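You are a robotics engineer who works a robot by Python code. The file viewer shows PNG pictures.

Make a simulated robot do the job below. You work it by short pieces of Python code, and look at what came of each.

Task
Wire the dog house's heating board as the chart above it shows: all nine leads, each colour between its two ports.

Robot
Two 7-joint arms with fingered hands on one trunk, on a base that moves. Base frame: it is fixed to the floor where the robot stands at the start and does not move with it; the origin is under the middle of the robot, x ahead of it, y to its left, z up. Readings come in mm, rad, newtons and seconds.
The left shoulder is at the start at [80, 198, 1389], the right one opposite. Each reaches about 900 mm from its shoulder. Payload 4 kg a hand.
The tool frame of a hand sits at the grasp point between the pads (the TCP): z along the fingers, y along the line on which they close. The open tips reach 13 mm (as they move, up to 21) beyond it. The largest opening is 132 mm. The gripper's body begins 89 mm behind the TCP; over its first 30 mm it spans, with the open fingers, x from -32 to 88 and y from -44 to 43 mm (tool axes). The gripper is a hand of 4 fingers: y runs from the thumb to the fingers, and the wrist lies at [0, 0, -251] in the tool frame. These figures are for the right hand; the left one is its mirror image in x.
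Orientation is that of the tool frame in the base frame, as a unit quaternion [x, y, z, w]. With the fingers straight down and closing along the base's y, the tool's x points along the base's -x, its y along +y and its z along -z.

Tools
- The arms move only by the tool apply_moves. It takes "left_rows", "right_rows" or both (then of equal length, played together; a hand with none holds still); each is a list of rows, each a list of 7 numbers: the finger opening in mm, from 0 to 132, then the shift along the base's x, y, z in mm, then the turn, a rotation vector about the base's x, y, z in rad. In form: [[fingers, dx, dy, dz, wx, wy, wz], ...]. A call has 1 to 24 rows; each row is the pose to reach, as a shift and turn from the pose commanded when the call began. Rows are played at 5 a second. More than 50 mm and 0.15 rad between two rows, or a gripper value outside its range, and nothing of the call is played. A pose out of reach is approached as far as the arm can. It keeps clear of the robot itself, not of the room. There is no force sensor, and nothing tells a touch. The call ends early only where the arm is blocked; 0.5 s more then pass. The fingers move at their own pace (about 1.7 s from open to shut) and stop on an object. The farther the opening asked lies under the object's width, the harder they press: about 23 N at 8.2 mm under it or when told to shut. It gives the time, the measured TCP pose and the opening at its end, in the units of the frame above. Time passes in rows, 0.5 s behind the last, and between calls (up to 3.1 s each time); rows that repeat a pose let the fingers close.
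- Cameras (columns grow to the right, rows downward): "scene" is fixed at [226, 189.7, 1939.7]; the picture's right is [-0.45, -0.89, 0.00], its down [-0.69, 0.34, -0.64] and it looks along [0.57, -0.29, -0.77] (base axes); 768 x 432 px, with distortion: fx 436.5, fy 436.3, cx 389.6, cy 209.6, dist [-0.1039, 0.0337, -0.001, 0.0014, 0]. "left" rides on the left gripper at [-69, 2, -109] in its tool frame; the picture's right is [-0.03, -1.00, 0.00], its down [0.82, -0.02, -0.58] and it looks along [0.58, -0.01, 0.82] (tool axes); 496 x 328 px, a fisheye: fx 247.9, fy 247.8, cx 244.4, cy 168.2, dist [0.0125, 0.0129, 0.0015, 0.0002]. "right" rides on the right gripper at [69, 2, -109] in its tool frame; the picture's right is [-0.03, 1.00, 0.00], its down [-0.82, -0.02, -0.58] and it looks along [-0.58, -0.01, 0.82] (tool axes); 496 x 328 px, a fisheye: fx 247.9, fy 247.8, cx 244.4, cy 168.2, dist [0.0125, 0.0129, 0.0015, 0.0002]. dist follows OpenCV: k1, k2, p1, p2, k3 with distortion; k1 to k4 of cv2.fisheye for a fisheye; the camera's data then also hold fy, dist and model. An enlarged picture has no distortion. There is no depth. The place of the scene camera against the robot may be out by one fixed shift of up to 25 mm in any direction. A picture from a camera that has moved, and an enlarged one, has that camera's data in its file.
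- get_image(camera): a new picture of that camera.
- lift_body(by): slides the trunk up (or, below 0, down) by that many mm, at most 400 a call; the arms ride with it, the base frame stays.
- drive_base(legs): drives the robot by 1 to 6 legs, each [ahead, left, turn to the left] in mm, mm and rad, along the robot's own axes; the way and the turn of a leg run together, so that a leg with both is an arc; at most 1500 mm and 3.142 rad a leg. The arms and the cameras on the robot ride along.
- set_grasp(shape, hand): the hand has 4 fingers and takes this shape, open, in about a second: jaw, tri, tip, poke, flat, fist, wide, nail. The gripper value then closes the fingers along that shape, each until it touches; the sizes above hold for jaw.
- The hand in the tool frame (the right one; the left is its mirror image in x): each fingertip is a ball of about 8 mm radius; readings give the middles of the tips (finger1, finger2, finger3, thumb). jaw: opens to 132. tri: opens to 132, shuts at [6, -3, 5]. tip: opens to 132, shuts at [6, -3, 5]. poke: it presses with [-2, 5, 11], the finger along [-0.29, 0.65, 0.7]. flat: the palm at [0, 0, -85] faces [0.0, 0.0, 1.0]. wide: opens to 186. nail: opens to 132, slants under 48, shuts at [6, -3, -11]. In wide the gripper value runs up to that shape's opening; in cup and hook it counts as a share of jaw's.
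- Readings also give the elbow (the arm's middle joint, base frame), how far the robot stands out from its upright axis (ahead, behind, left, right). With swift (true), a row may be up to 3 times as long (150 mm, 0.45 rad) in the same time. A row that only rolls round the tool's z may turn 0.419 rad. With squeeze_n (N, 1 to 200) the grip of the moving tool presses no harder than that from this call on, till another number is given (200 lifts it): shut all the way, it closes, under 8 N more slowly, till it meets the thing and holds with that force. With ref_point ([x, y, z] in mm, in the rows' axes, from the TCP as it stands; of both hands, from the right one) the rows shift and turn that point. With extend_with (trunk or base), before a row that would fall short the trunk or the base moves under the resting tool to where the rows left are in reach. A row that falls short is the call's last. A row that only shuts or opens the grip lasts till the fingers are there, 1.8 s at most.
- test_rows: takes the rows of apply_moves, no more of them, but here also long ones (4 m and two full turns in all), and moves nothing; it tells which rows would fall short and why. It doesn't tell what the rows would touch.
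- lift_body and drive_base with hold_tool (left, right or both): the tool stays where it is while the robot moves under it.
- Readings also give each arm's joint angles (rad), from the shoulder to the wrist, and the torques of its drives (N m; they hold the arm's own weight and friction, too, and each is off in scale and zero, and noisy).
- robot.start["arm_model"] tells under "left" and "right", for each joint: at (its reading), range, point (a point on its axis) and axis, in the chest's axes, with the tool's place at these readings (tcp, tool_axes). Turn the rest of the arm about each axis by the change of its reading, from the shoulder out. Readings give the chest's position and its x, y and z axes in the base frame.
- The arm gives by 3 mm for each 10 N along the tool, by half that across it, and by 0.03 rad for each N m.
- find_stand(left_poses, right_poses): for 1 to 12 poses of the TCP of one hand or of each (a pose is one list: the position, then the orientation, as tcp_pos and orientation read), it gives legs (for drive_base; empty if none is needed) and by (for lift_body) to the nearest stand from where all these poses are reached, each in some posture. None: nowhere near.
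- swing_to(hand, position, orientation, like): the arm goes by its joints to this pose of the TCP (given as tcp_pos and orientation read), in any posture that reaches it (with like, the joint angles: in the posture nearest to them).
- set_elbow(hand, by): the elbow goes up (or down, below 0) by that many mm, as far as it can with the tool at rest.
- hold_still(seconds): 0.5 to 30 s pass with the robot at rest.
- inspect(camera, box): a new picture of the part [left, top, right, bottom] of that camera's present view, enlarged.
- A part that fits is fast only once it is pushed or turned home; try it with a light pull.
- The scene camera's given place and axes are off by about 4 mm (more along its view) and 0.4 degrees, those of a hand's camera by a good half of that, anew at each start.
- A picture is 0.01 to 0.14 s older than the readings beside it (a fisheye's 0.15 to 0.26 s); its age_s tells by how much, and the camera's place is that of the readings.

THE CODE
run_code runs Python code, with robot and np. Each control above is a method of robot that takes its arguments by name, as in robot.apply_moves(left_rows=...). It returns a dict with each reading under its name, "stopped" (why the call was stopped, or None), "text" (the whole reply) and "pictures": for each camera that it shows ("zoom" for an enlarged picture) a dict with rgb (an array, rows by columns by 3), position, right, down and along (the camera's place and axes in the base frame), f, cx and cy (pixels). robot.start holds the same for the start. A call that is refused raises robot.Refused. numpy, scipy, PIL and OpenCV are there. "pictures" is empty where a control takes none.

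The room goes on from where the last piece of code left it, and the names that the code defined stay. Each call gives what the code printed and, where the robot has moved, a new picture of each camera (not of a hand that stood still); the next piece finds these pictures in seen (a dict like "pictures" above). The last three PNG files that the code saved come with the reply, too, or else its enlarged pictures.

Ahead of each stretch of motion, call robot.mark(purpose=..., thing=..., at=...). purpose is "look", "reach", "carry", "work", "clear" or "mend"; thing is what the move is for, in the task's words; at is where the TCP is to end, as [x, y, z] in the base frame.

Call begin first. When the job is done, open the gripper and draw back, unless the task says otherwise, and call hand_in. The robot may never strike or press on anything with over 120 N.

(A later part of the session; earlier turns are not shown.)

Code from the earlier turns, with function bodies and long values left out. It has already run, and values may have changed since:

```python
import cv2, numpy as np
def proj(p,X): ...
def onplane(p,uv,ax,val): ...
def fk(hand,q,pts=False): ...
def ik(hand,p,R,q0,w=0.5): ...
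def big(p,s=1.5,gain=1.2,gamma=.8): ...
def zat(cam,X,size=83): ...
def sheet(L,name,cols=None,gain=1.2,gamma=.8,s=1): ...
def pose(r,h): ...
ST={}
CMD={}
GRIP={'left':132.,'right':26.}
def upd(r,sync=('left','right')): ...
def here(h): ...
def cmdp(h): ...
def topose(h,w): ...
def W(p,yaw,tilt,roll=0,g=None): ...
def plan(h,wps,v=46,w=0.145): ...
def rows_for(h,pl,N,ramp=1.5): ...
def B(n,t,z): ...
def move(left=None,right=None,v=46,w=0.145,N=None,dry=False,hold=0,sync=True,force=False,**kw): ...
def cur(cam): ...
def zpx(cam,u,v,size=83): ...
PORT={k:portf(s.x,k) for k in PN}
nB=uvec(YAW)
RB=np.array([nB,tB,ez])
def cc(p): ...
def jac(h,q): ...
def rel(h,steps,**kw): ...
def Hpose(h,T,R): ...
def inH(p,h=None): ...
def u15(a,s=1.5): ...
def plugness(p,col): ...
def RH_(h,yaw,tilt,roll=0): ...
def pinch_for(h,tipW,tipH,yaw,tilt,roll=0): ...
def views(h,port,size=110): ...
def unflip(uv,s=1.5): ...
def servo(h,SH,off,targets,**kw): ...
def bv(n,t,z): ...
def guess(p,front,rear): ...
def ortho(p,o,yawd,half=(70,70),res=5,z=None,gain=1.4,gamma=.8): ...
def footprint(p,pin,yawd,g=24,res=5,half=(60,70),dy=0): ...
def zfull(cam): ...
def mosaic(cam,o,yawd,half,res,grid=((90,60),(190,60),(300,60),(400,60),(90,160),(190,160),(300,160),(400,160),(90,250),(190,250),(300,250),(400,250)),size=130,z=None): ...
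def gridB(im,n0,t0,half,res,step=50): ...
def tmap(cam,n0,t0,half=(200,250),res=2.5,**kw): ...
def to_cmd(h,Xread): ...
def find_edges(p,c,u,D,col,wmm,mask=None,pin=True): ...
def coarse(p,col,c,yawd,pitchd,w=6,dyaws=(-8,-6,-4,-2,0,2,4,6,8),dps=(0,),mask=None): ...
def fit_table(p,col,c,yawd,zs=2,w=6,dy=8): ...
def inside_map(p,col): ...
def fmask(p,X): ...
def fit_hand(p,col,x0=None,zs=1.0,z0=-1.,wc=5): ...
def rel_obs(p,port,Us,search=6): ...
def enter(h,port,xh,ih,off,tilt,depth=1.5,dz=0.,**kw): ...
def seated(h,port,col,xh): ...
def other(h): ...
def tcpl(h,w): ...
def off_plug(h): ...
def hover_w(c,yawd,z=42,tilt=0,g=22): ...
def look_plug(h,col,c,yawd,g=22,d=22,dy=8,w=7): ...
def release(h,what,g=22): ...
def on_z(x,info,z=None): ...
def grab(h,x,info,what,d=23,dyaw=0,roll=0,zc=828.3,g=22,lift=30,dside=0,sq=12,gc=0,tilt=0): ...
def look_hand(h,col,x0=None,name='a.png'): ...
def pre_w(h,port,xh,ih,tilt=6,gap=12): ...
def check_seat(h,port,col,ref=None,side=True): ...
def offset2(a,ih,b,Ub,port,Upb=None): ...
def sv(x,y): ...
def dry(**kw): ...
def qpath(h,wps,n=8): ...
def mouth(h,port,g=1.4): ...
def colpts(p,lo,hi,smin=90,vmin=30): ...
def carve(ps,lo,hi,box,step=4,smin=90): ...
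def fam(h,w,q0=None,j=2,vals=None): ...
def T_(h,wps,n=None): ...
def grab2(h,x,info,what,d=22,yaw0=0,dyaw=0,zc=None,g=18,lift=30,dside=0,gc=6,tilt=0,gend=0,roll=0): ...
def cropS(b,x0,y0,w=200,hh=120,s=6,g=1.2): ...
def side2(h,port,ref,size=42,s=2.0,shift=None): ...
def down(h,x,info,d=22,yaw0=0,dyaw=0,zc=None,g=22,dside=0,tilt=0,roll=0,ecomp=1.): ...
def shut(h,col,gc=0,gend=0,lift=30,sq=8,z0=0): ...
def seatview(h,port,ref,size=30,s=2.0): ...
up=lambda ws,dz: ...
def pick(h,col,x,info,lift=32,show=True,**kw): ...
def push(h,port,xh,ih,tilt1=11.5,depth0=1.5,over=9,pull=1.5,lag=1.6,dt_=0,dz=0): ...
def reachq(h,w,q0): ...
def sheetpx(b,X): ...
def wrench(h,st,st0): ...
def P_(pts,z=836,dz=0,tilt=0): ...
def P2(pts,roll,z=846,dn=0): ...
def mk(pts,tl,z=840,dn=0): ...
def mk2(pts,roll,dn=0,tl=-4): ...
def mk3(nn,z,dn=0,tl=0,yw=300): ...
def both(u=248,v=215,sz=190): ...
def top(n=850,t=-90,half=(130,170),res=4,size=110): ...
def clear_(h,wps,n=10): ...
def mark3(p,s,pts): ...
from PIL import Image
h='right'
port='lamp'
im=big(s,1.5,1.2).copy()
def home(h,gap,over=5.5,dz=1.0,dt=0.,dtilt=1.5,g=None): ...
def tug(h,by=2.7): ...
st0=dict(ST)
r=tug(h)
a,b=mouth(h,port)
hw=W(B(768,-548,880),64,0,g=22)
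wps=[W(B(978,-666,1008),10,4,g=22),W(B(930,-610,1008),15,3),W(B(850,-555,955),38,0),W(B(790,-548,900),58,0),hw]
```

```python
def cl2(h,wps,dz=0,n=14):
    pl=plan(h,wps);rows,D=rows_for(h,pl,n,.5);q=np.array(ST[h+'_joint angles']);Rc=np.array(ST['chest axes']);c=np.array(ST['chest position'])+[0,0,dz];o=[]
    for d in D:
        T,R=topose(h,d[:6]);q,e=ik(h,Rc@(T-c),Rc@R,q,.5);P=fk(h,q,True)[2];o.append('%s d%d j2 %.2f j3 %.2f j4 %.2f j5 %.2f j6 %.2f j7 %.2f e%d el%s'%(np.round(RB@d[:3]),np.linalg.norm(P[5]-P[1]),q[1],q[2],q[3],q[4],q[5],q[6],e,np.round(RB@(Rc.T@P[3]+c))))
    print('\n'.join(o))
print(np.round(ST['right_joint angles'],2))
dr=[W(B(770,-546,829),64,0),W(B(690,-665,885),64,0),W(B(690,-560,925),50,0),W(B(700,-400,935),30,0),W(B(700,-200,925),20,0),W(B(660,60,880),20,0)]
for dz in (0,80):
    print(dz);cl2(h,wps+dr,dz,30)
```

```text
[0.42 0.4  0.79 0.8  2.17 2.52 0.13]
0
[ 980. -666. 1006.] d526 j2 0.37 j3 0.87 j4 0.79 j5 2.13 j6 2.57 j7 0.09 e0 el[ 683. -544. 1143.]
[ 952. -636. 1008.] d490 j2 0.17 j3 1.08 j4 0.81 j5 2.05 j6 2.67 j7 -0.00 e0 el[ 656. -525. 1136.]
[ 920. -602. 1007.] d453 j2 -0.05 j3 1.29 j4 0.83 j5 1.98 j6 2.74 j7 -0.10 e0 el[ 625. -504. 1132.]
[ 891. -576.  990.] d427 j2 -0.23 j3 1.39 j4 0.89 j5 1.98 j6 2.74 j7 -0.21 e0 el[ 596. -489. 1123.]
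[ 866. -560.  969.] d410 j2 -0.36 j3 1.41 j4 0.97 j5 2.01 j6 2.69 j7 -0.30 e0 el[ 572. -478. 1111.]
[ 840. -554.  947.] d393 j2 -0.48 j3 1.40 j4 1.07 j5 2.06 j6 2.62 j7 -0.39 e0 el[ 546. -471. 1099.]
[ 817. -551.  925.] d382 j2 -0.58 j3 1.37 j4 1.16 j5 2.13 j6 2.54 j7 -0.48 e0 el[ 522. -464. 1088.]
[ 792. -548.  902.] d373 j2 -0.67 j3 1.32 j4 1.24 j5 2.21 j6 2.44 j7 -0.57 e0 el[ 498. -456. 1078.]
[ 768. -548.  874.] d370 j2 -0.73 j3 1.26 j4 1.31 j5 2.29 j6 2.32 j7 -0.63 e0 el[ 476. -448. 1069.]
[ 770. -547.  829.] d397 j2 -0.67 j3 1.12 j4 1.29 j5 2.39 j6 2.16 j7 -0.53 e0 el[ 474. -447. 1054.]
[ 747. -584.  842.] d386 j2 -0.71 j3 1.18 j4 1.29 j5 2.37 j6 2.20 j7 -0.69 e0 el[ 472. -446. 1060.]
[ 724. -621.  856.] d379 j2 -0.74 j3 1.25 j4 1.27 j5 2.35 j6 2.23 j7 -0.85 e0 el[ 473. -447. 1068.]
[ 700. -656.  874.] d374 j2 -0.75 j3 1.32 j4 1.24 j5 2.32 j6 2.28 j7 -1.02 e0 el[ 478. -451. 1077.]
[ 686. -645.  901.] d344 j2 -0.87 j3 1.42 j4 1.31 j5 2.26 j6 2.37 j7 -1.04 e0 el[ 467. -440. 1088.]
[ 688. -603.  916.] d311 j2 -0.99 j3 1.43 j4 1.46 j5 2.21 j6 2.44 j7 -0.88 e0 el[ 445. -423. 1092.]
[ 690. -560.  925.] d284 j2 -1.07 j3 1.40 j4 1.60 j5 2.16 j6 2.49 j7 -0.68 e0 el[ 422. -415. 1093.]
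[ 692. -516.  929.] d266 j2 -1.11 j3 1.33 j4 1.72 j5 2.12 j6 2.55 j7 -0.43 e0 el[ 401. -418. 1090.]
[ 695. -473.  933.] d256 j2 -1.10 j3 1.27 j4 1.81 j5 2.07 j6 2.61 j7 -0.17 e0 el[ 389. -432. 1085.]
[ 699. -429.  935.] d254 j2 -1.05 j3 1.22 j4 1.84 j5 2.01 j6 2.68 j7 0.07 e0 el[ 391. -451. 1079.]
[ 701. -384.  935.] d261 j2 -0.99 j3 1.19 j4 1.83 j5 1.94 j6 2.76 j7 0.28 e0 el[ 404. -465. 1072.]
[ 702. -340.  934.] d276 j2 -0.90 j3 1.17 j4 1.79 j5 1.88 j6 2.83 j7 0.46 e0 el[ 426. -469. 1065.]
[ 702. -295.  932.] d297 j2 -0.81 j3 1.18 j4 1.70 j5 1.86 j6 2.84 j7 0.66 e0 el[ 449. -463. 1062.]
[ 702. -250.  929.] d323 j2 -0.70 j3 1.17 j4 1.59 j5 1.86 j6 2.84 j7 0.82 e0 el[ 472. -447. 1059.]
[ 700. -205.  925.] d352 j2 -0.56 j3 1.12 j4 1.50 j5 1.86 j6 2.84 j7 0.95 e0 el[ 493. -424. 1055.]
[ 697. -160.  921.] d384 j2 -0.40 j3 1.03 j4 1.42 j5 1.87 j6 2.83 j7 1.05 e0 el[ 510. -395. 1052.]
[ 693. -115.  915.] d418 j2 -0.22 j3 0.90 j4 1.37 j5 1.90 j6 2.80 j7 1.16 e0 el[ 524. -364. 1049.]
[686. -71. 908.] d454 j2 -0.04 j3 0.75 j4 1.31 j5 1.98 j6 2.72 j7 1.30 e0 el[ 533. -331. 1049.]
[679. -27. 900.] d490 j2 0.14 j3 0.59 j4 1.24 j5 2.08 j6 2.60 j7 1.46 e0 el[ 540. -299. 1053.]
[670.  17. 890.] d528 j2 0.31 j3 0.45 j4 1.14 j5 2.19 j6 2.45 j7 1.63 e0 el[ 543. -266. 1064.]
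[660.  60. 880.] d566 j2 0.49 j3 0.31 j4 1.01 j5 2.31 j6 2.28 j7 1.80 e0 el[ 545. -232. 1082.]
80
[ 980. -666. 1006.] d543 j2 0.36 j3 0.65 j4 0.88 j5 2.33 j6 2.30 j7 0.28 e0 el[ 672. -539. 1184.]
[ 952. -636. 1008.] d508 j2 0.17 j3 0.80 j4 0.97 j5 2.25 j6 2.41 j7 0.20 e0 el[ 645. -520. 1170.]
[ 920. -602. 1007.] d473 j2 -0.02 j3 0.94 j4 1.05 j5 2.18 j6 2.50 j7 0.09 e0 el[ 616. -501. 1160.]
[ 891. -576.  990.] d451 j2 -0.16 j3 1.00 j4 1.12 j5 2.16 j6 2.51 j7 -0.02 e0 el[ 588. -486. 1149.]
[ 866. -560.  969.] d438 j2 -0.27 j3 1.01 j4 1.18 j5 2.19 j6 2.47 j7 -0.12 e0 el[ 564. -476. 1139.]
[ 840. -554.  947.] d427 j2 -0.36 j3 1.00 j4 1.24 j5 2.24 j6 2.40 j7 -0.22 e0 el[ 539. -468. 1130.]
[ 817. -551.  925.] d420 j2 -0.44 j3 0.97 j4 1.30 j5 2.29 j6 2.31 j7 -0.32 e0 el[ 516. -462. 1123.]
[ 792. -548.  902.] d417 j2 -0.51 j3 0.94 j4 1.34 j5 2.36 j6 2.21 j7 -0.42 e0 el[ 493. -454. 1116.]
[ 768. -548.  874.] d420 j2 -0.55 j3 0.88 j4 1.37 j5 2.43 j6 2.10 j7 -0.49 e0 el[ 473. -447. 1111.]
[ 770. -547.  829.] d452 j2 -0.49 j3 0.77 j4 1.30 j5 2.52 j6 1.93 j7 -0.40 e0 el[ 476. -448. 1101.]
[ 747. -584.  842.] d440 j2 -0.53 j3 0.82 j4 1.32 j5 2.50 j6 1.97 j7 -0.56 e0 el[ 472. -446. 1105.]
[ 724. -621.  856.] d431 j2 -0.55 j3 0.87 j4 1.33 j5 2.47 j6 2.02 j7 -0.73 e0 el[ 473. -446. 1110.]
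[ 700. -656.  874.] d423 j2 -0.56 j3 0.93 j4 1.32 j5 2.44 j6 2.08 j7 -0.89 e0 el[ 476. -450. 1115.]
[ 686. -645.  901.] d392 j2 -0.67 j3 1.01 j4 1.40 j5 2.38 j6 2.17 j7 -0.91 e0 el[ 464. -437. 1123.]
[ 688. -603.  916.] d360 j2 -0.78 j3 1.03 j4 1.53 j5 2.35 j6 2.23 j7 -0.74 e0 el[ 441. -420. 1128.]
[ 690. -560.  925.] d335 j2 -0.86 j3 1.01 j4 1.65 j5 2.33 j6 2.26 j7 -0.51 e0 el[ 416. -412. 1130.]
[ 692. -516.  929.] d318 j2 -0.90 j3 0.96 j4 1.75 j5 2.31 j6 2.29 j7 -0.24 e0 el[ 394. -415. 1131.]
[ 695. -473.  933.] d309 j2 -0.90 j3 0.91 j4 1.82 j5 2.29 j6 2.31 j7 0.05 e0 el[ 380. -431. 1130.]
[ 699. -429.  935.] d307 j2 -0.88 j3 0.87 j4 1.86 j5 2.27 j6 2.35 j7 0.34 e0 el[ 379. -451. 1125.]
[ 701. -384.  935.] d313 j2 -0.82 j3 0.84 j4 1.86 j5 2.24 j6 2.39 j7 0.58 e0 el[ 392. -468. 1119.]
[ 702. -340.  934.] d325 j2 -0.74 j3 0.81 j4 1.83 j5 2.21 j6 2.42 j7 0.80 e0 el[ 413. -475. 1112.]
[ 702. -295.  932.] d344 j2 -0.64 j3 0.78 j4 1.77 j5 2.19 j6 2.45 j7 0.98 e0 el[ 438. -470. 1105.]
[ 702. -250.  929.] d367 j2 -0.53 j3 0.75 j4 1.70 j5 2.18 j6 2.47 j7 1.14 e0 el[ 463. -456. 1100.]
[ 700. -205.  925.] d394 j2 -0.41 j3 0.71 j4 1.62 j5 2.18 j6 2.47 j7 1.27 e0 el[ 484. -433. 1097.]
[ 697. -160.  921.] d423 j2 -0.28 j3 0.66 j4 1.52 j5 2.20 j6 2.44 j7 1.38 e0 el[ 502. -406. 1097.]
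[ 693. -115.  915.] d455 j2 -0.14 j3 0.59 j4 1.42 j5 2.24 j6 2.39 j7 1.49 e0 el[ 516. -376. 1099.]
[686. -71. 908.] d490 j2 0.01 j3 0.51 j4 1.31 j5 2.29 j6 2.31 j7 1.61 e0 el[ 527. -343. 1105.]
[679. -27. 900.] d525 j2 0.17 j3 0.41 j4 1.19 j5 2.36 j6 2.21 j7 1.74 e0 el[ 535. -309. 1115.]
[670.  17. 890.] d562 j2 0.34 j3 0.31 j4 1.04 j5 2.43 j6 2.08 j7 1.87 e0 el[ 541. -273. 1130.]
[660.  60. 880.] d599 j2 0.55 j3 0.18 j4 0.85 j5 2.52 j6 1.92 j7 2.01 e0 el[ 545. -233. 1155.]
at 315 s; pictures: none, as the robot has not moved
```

```python
robot.mark(purpose='clear',thing='white plug in NIGHT LAMP',at=tcpl(h,W(B(935,-625,1120),14,3)[0]))
r=rel(h,[(GRIP[h],bv(1,0,0)),(22,bv(1,0,0)),(22,bv(-8,0,12)),(22,bv(-25,5,24)),(22,bv(-50,40,24),[5,0,0])])
r=robot.lift_body(by=110);print(r['stopped']);upd(r,('left','right'))
for k in('left','right'): CMD[k]=pose(r,k)
print(here('left'),here('right'),ST['chest position'])
b=zat('left',PORT['lamp']-10*nB,30);Image.fromarray(big(b,1.5,1.2)[::-1,::-1]).save('b.png')
hw=W(B(768,-548,880),64,0,g=22)
wps=[W(B(880,-560,1020),28,2),W(B(830,-545,950),45,0),W(B(788,-548,900),60,0),hw]
print(T_(h,wps),T_(h,up(wps,20)));cl2(h,wps,0,7)
```

```text
right at [1022.22 -471.76 1011.6    15.53    3.24    0.02] err [ 1.11 -1.64  1.35 -0.1  -0.26  0.02] grip 21.7 tq [1.45, 16.21, 15.73, 7.35, -0.02, 0.0, 0.0]
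None
[ 792.24  435.22 1107.73  288.21   24.3    -0.09] [1021.54 -471.56 1121.07   15.53    3.13    0.04] [430.4, -183.4, 1428.2]
every row is in reach every row is in reach
[ 918. -596. 1086.] d455 j2 -0.10 j3 1.27 j4 0.83 j5 2.13 j6 2.57 j7 0.02 e0 el[ 615. -499. 1230.]
[ 898. -571. 1048.] d442 j2 -0.23 j3 1.24 j4 0.95 j5 2.19 j6 2.49 j7 0.03 e0 el[ 589. -485. 1206.]
[ 872. -557. 1009.] d434 j2 -0.34 j3 1.19 j4 1.05 j5 2.27 j6 2.38 j7 0.00 e0 el[ 562. -475. 1186.]
[ 847. -549.  973.] d432 j2 -0.42 j3 1.14 j4 1.09 j5 2.32 j6 2.28 j7 -0.08 e0 el[ 539. -467. 1173.]
[ 823. -544.  941.] d431 j2 -0.49 j3 1.10 j4 1.14 j5 2.38 j6 2.17 j7 -0.18 e0 el[ 517. -461. 1164.]
[ 801. -547.  914.] d433 j2 -0.54 j3 1.06 j4 1.16 j5 2.44 j6 2.07 j7 -0.30 e0 el[ 499. -456. 1157.]
[ 768. -548.  880.] d435 j2 -0.61 j3 1.01 j4 1.19 j5 2.51 j6 1.94 j7 -0.41 e0 el[ 475. -447. 1150.]
at 319 s; pictures: scene, right, left, b.png
```

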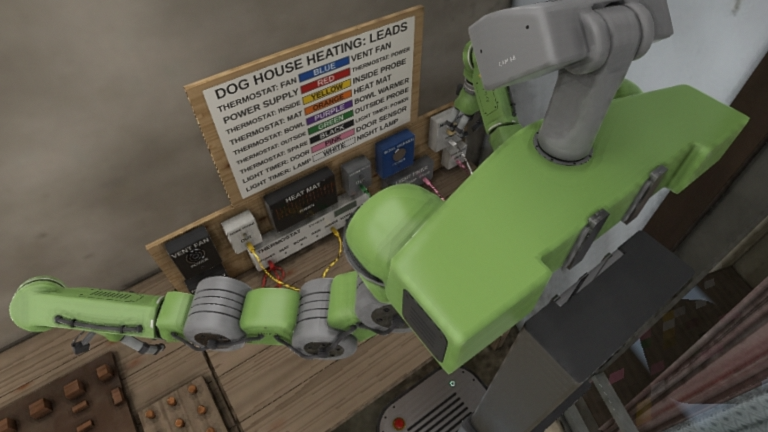

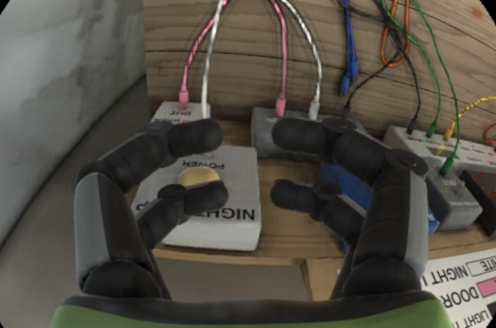

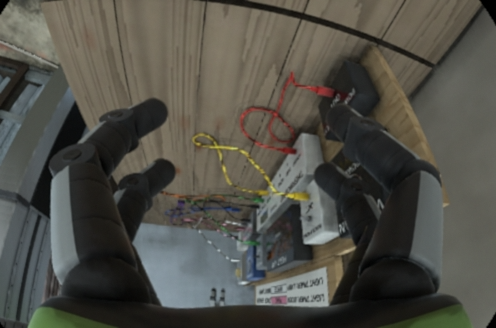

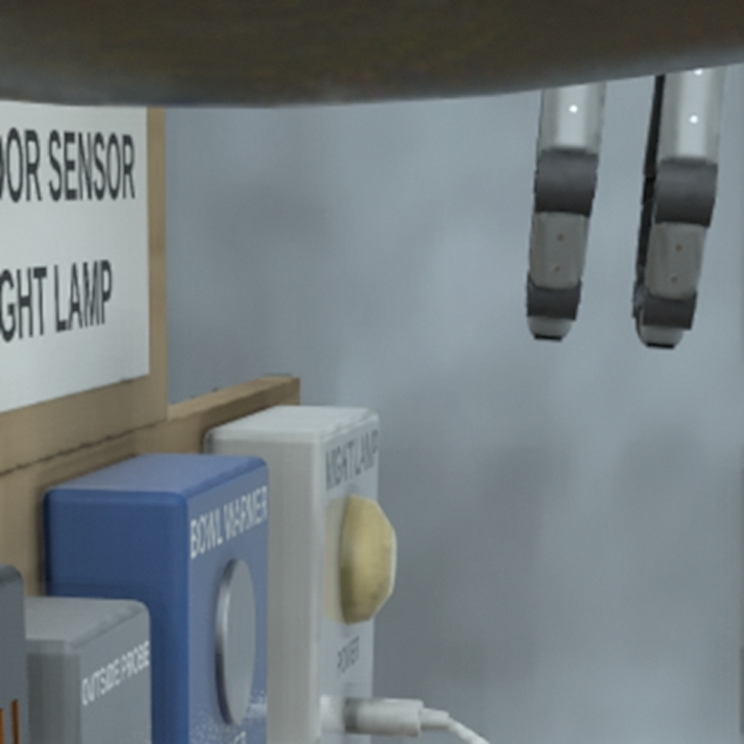

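```python
robot.mark(purpose='reach',thing='blue lead, by its cord behind the black loop',at=tcpl(h,W(B(770,-546,826),64,0)[0]))
hw=W(B(766,-548,885),62,0,g=22);wps=[W(B(880,-560,1020),28,2),W(B(830,-543,950),45,0),W(B(786,-546,903),59,0),hw]
r=move(right=wps,v=46,sync=False);print(r['stopped'],RB@np.array(r['right_elbow']),r['right_joint angles'])
Image.fromarray(tmap('right',810,-500,half=(170,190),res=4)).save('a.png')
cur('left');b3=zat('left',B(770,-560,840),50);Image.fromarray(big(b3,2,1.2)[::-1,::-1]).save('b.png')
```

```text
right n 9 at [ 840.63 -421.89  885.86   61.85    0.18    0.29] err [-1.64 -0.41  0.86 -0.15  0.18  0.29] grip 21.7
None [ 471.61 -448.87 1150.9 ] [0.387, -0.618, 0.997, 1.239, 2.492, 1.984, -0.401]
at 321 s; pictures: scene, right, a.png, b.png
```

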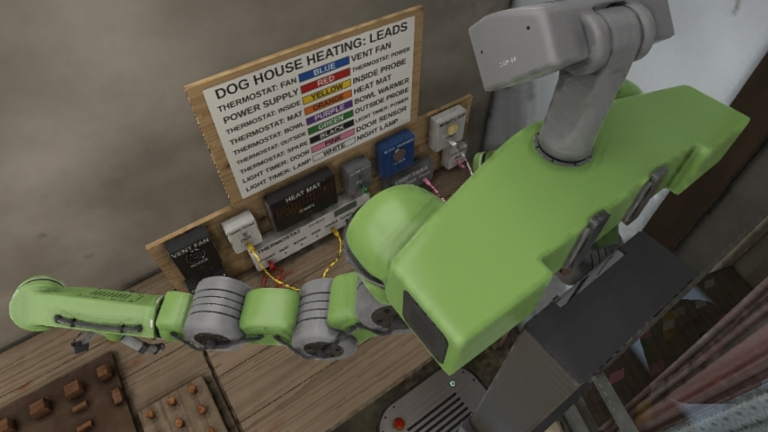

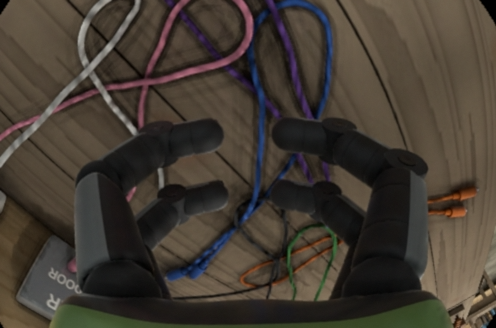

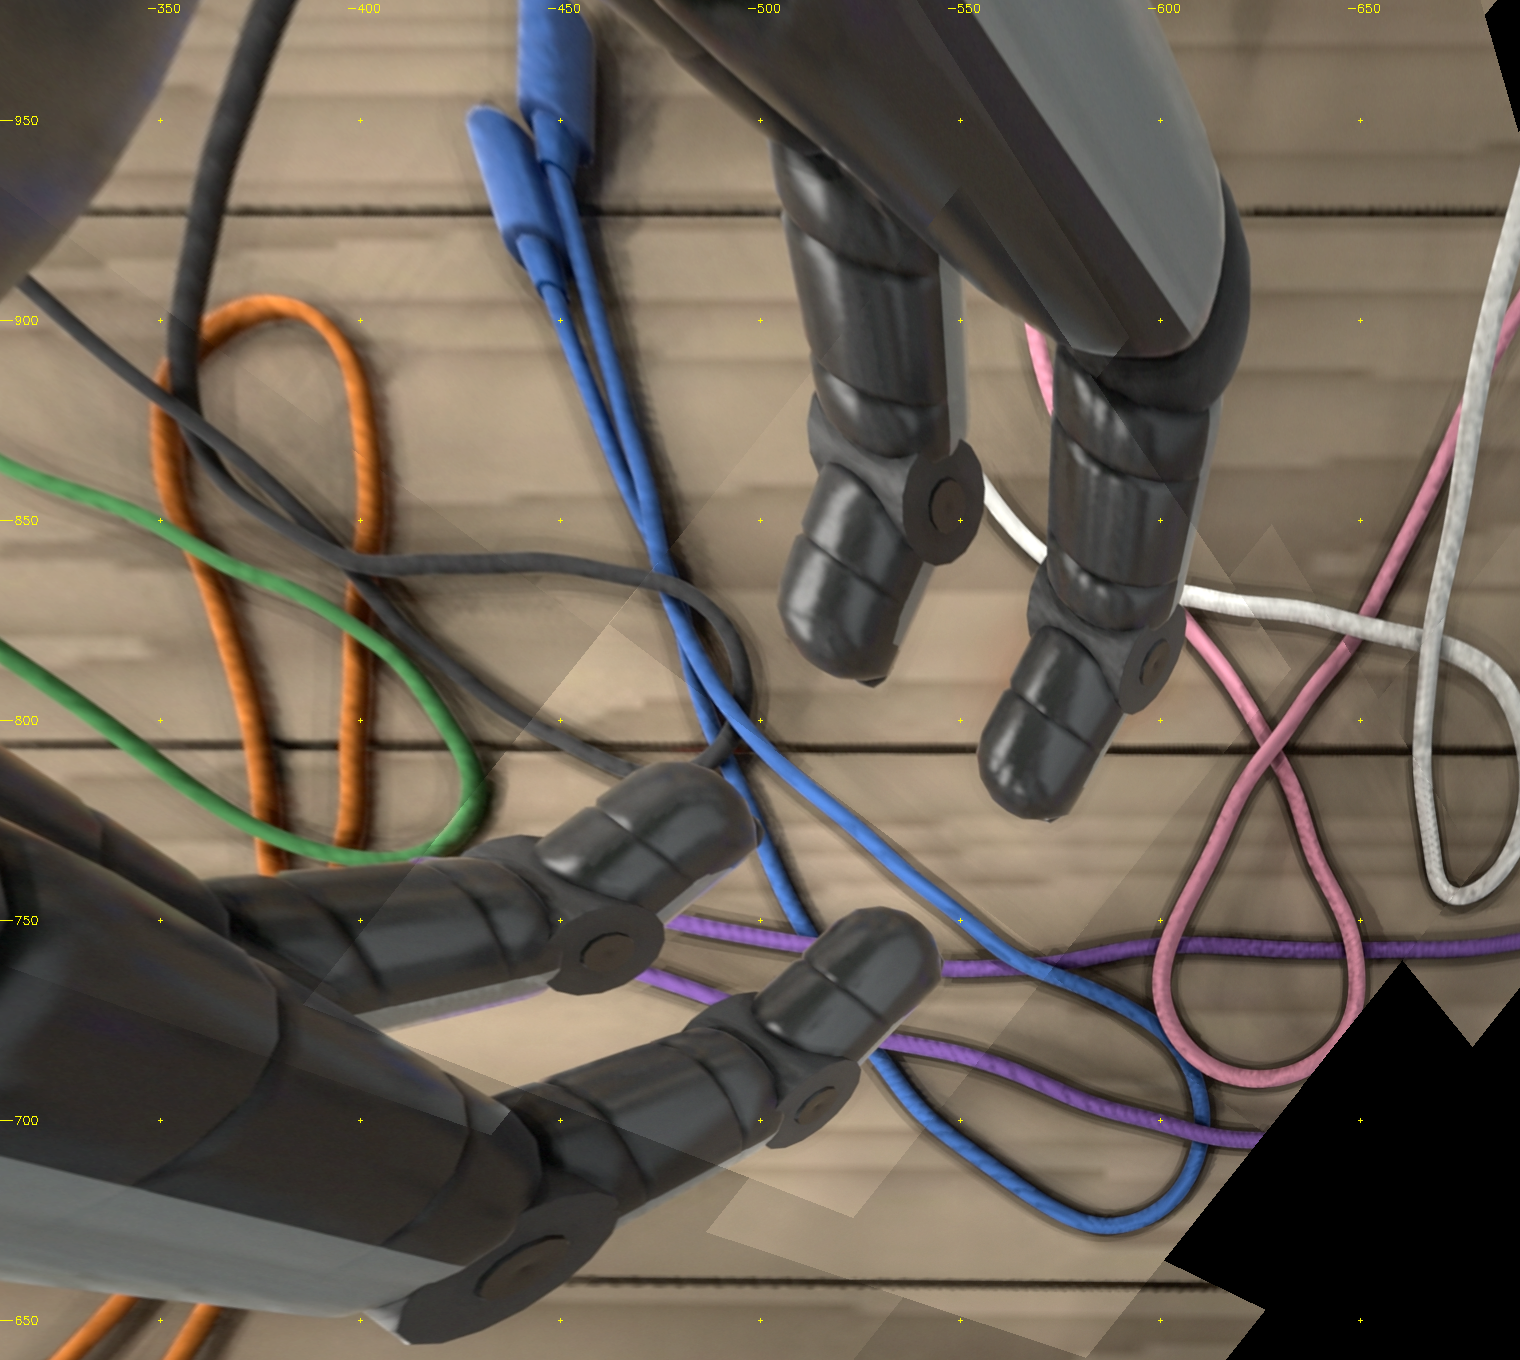

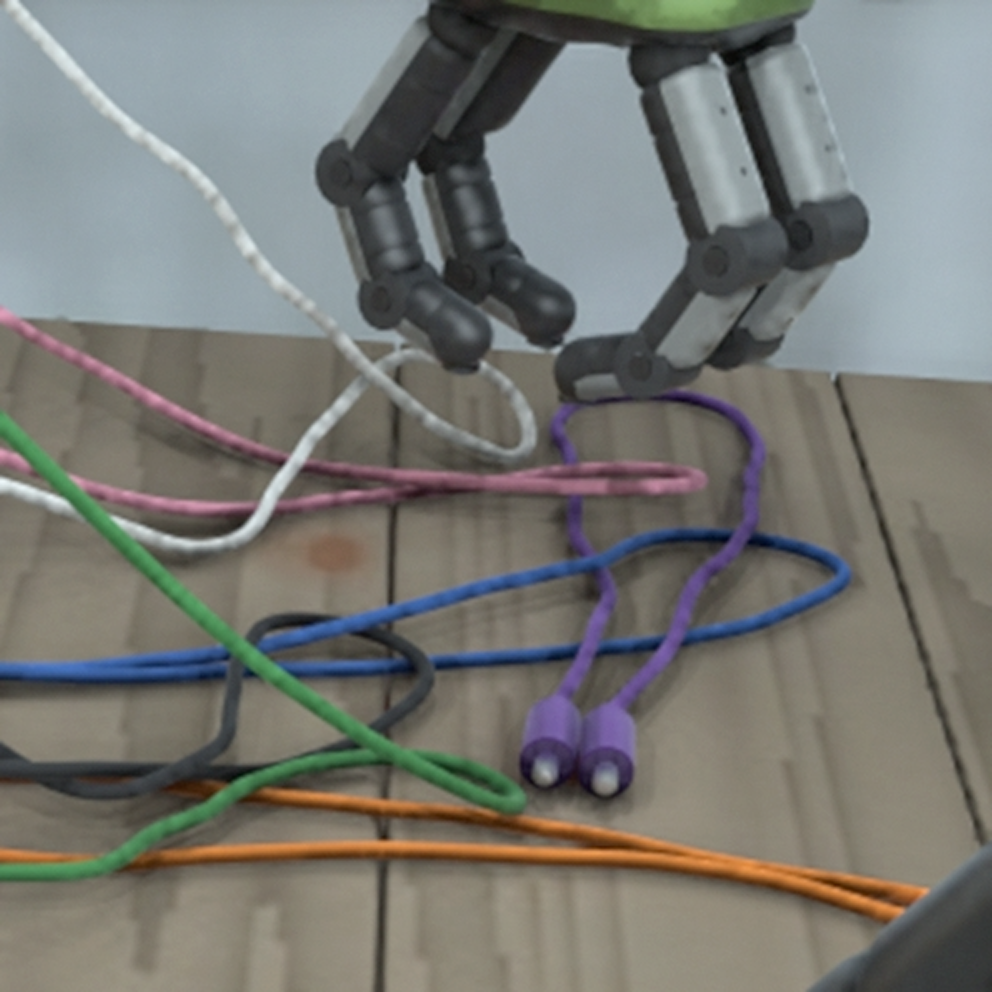

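```python
pr=cc(zat('right',B(765,-533,828),90));ql=cc(b3)
def cordpts(p,Xs,sel,perp,w=8):
    o=[]
    for X in Xs:
        s=np.arange(-w,w,.1);U=proj(p,X+s[:,None]*perp);v=cv2.remap(p['rgb'],U[None,:,0].astype(np.float32),U[None,:,1].astype(np.float32),cv2.INTER_LINEAR)[0].astype(float)
        k=sel(v);k=np.clip(k-k.max()*.4,0,None);o.append((U*k[:,None]).sum(0)/k.sum())
    return np.array(o)
blue=lambda v:(v[:,2]-v[:,0])/(v.sum(1)+30)
Ur=cordpts(pr,[B(780,-515,822.5),B(765,-533,822.5),B(752,-548,822.5)],blue,bv(.76,-.65,0))
im=np.ascontiguousarray(big(b3,3,1.2))
for U in Ur:
    for z,c_ in((822.5,(255,0,0)),(827,(255,255,0)),(831.5,(0,255,0)),(836,(255,0,255))):
        X=onplane(pr,U,2,z);u=(proj(ql,X)+.5)*3-.5;cv2.circle(im,tuple(int(round(v)) for v in u),2,c_,-1)
    print([np.round(RB@onplane(pr,U,2,z),1) for z in(827,831.5)])
Image.fromarray(im[::-1,::-1][700:1100,450:1150]).resize((1400,800),Image.BICUBIC).save('a.png')
```

```text
Traceback (most recent call last):
  File "code212", line 1, in <module>
    pr=cc(zat('right',B(765,-533,828),90));ql=cc(b3)
          ~~~^^^^^^^^^^^^^^^^^^^^^^^^^^^^
  File "code20", line 11, in zat
    u,v=proj(CUR[cam],X);return zpx(cam,u,v,size)
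                                ~~~^^^^^^^^^^^^^^
  File "code25", line 30, in zpx
    p=robot.inspect(camera=cam,box=[int(round(x)) for x in b])['pictures']['zoom'];p['cam']=cam;p['st']=dict(ST);return p
      ~~~~~~~~~~~~~^^^^^^^^^^^^^^^^^^^^^^^^^^^^^^^^^^^^^^^^^^^
Refused: -62 is not a number from 0 to 328
at 321 s; pictures: none, as the robot has not moved
```

```python
cur('right')
pr=cc(zat('right',B(765,-533,828),90));ql=cc(b3)
def cordpts(p,Xs,sel,perp,w=8):
    o=[]
    for X in Xs:
        s=np.arange(-w,w,.1);U=proj(p,X+s[:,None]*perp);v=cv2.remap(p['rgb'],U[None,:,0].astype(np.float32),U[None,:,1].astype(np.float32),cv2.INTER_LINEAR)[0].astype(float)
        k=sel(v);k=np.clip(k-k.max()*.4,0,None);o.append((U*k[:,None]).sum(0)/k.sum())
    return np.array(o)
blue=lambda v:(v[:,2]-v[:,0])/(v.sum(1)+30)
Ur=cordpts(pr,[B(780,-515,822.5),B(765,-533,822.5),B(752,-548,822.5)],blue,bv(.76,-.65,0))
im=np.ascontiguousarray(big(b3,3,1.2))
for U in Ur:
    for z,c_ in((822.5,(255,0,0)),(827,(255,255,0)),(831.5,(0,255,0)),(836,(255,0,255))):
        X=onplane(pr,U,2,z);u=(proj(ql,X)+.5)*3-.5;cv2.circle(im,tuple(int(round(v)) for v in u),2,c_,-1)
    print([np.round(RB@onplane(pr,U,2,z),1) for z in(827,831.5)])
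for X in [B(738,-540,822.5),B(712,-550,822.5)]:
    u=(proj(ql,X)+.5)*3-.5;cv2.circle(im,tuple(int(round(v)) for v in u),2,(255,255,255),-1)
Image.fromarray(im[::-1,::-1][700:1100,450:1150]).resize((1400,800),Image.BICUBIC).save('a.png')
```

```text
[array([ 778.4, -518. ,  827. ]), array([ 776.5, -520.8,  831.5])]
[array([ 763.4, -535.2,  827. ]), array([ 762. , -537.5,  831.5])]
[array([ 751.4, -550.3,  827. ]), array([ 750.3, -552.2,  831.5])]
at 321 s; pictures: a.png
```

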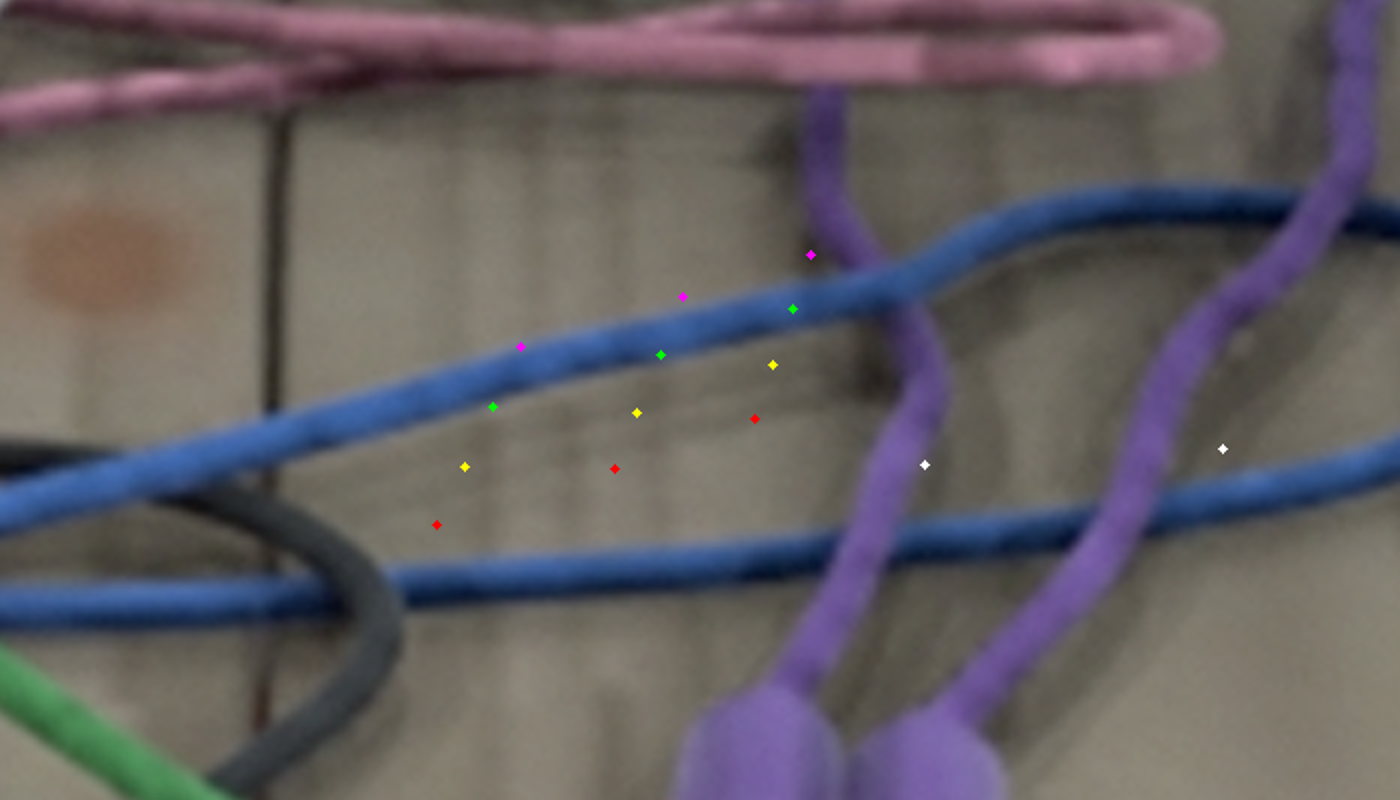

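```python
e=(here(h)-cmdp(h))*.6;tg=np.r_[B(764,-535,832)-e[:3]*[1,1,0],58.5,-12,6];c0=cmdp(h);D=tg[:3]-c0[:3];A=tg[3:]-c0[3:];print(D,A)
st=[(18,D*[.6,.6,.3],A*.5),(16,D*[1,1,.6],A),(16,D*[1,1,.85],A),(16,D,A),(0,D,A),(0,D,A),(0,D+bv(-3,-4,6),A)]
r=rel(h,st,squeeze_n=14);print(r['right_fingertips'])
cur('right');cur('left');b3=zat('left',B(770,-540,840),40);sheet([big(zpx(h,250,170,200),1.6,1.4),np.ascontiguousarray(big(b3,1.6,1.2)[::-1,::-1])],'a.png')
```

```text
[ -3.02  12.77 -53.  ] [ -3.5 -12.    6. ]
right at [ 835.9  -413.89  837.84   58.62  -12.11    6.16] err [-1.01 -0.77 -0.16  0.12 -0.11  0.16] grip 0.0 tq [0.15, 8.12, 12.77, 7.43, -0.21, 0.0, 0.06]
[[17.6, 5.6, -8.7], [-17.2, 6.3, -9.1], [-18.0, -7.2, -9.2], [18.3, -5.3, -9.9]]
at 324 s; pictures: scene, right, a.png
```

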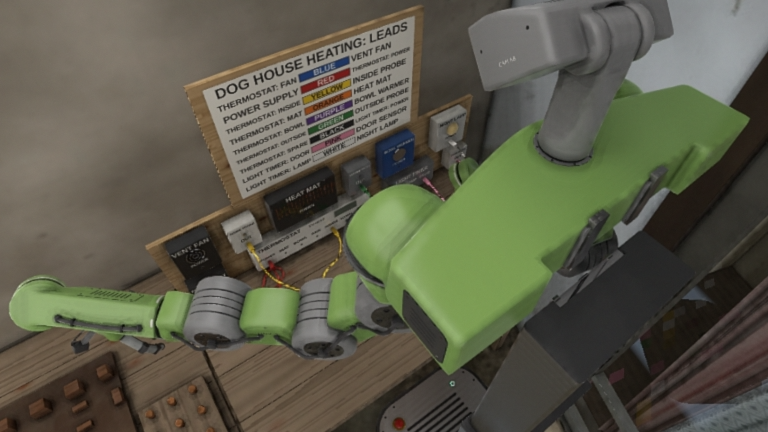

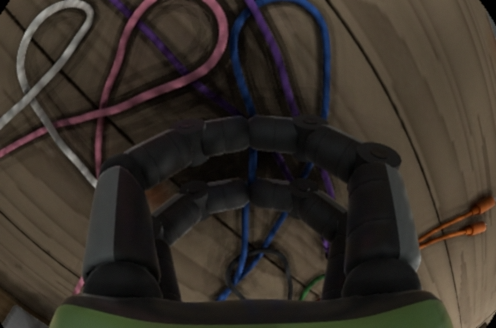

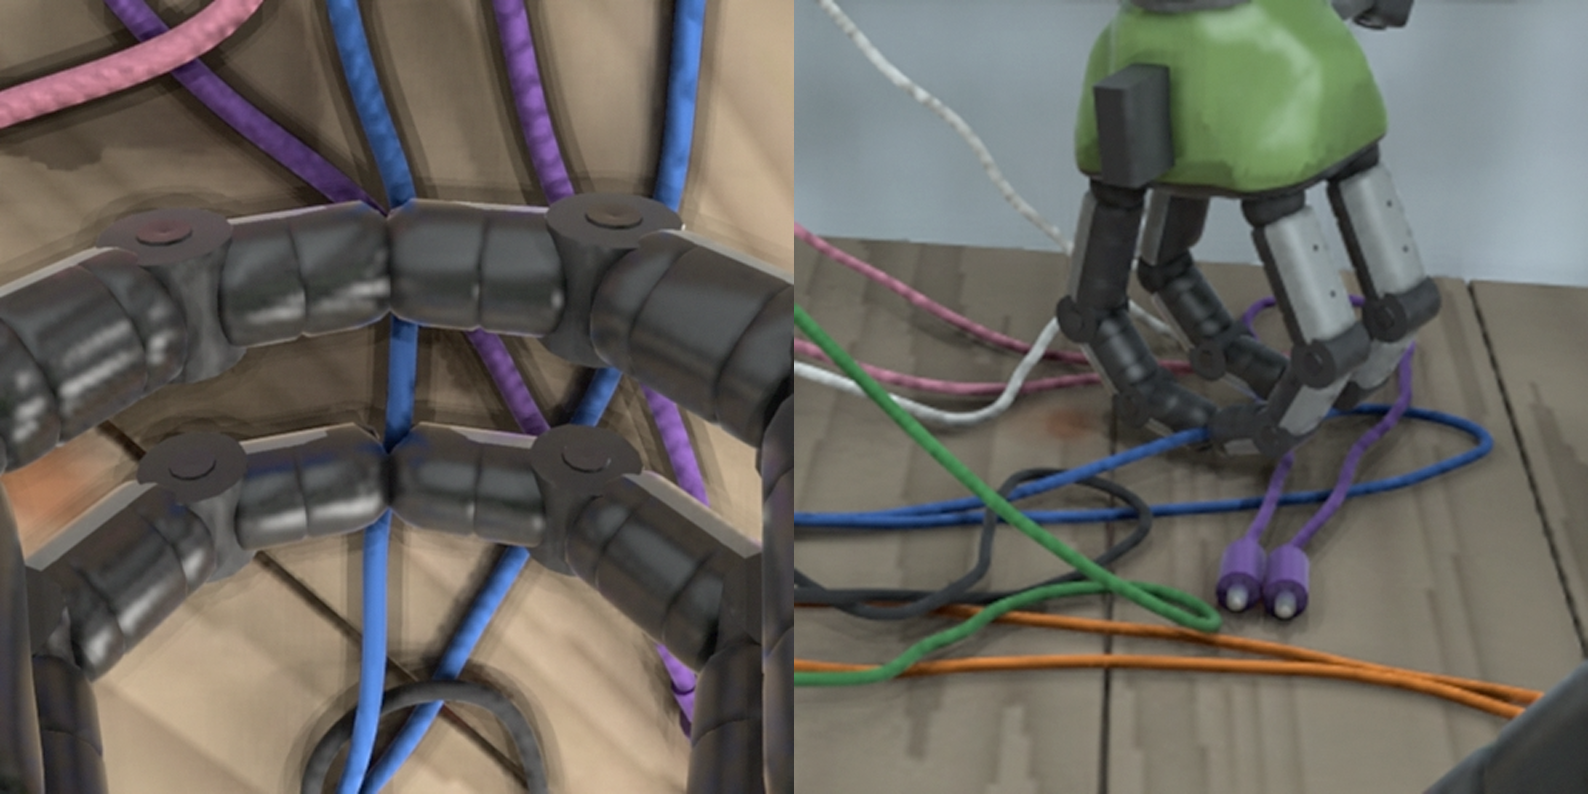

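```python
wps=[W(B(722,-590,862),58.5,-12,3),W(B(690,-637,878),58.5,-10,0),W(B(658,-688,890),58.5,-8,0)]
print(T_(h,wps),T_(h,up(wps,20)));cl2(h,wps,0,4)
robot.mark(purpose='work',thing='draw the blue lead out of the black loop',at=tcpl(h,wps[-1][0]))
r=move(right=wps,v=22,sync=False);print(r['stopped'],r['right_joint torques'])
cur('right');cur('left');b3=zat('left',B(800,-530,840),60);Image.fromarray(big(b3,2,1.2)[::-1,::-1]).save('b.png')
Image.fromarray(tmap('right',780,-560,half=(170,190),res=3.5)).save('a.png')
```

```text
every row is in reach every row is in reach
[ 734. -573.  855.] d462 j2 -0.54 j3 0.96 j4 1.10 j5 2.29 j6 2.03 j7 -0.35 e0 el[ 486. -451. 1146.]
[ 708. -610.  869.] d437 j2 -0.63 j3 1.00 j4 1.19 j5 2.30 j6 1.98 j7 -0.46 e0 el[ 466. -442. 1149.]
[ 683. -648.  881.] d424 j2 -0.68 j3 1.03 j4 1.23 j5 2.35 j6 1.94 j7 -0.62 e0 el[ 461. -437. 1153.]
[ 658. -688.  890.] d425 j2 -0.65 j3 1.06 j4 1.20 j5 2.38 j6 1.93 j7 -0.79 e0 el[ 470. -443. 1155.]
right n 10 at [ 758.27 -577.05  888.35   58.73   -8.11    0.09] err [ 0.78 -0.41 -1.65  0.23 -0.11  0.09] grip 0.0
None [1.28, 6.23, 12.46, 7.78, -0.19, -0.31, 0.05]
at 335 s; pictures: scene, right, b.png, a.png
```

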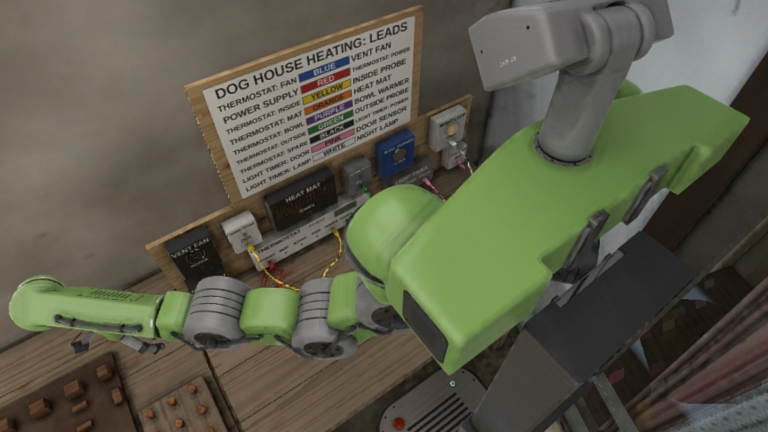

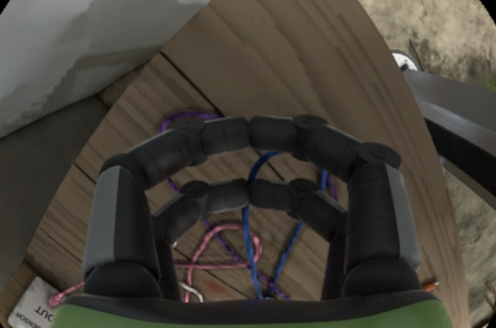

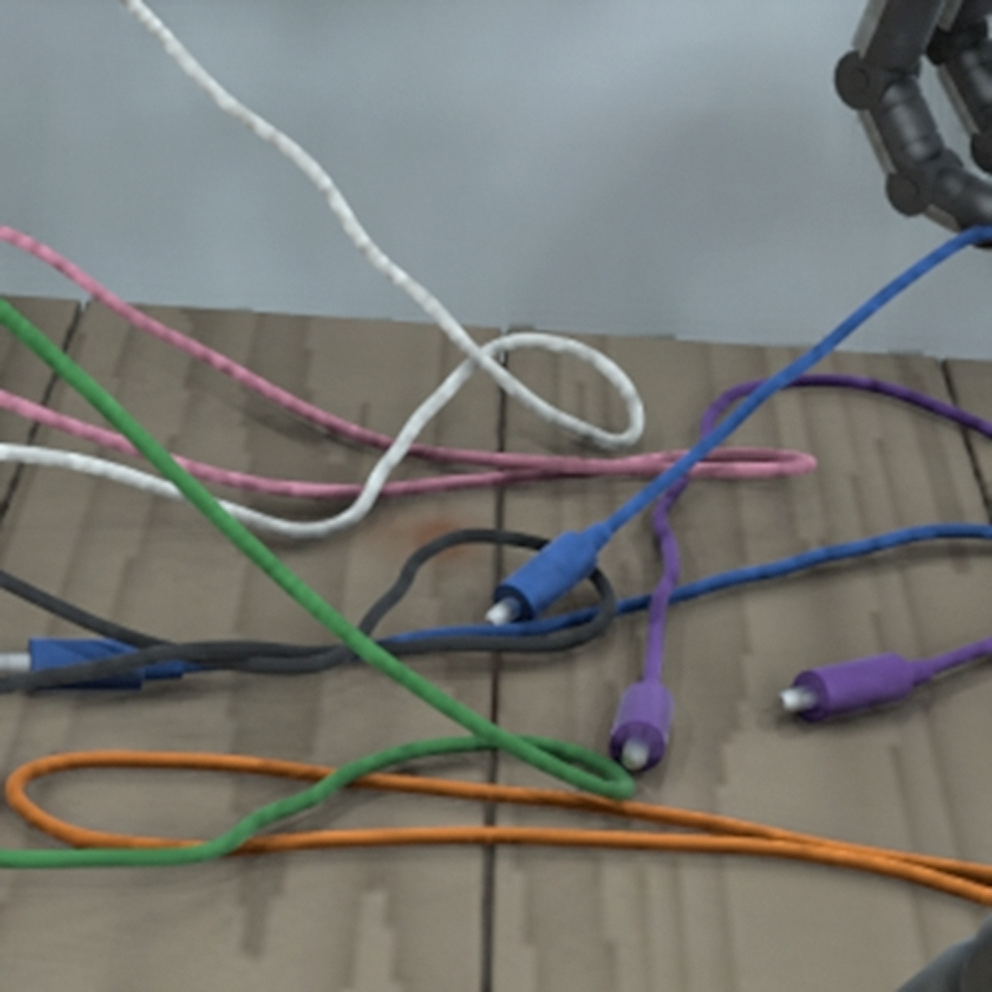

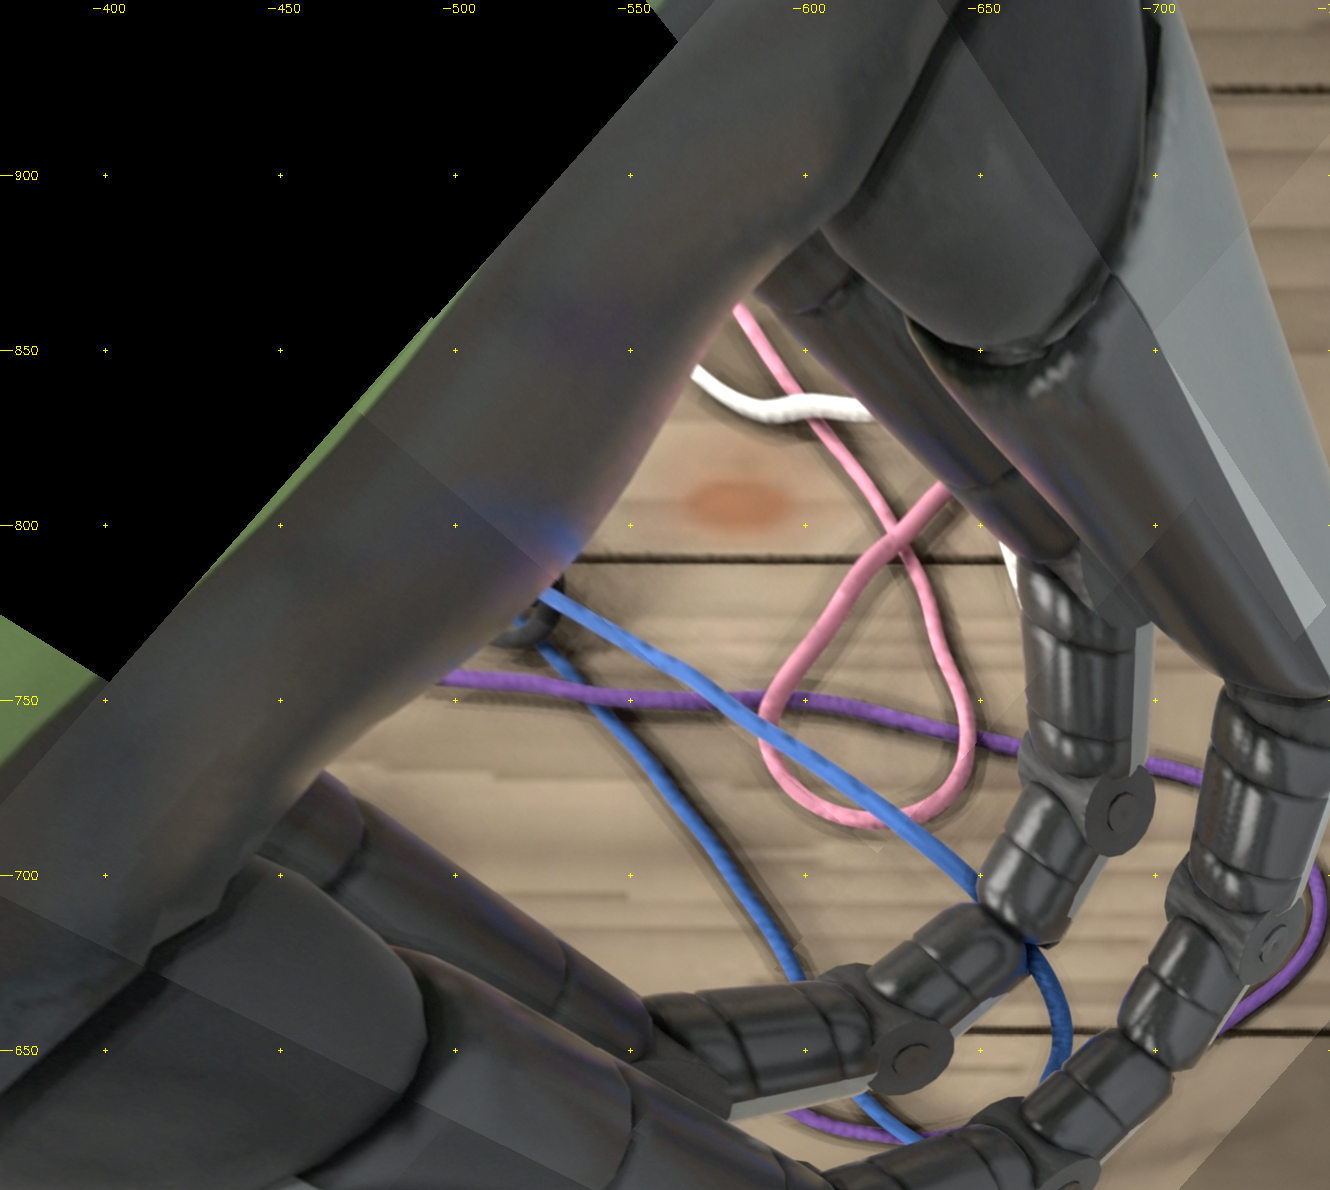

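```python
b3=zat('left',B(650,-600,840),55);Image.fromarray(big(b3,2,1.2)[::-1,::-1]).save('b.png')
Image.fromarray(big(zpx('right',270,200,200),2,1.4)).save('a.png')
Image.fromarray(tmap('left',740,-500,half=(190,220),res=3)).save('c.png');print(r['text'][:600])
```

```text
t: 329.2
left_tcp_pos: [787.7, 446.0, 1089.9]
left_orientation: [0.791, -0.574, 0.17, 0.124]
left_grip_width: 80.2
left_shape: nail
left_fingertips: [[-17.7, 47.9, 5.2], [18.8, 48.2, 5.2], [18.1, -47.6, 4.5], [-18.5, -48.2, 5.4]]
left_joint angles: [0.93, 0.723, 0.674, 0.335, 2.334, 2.69, -1.805]
left_joint torques: [-0.5, 18.81, 12.5, 5.29, 0.27, 0.49, 0.05]
left_elbow: [612.2, 272.1, 1308.5]
right_tcp_pos: [748.2, -593.6, 880.0]
right_orientation: [-0.489, 0.869, -0.034, -0.062]
right_grip_width: 0.0
right_shape: nail
right_fingertips: [[17.6, 5.6, -8.7], [-17.2, 6.3, -9.1], [-18.2, -6.4, -9
at 343 s; pictures: b.png, a.png, c.png
```

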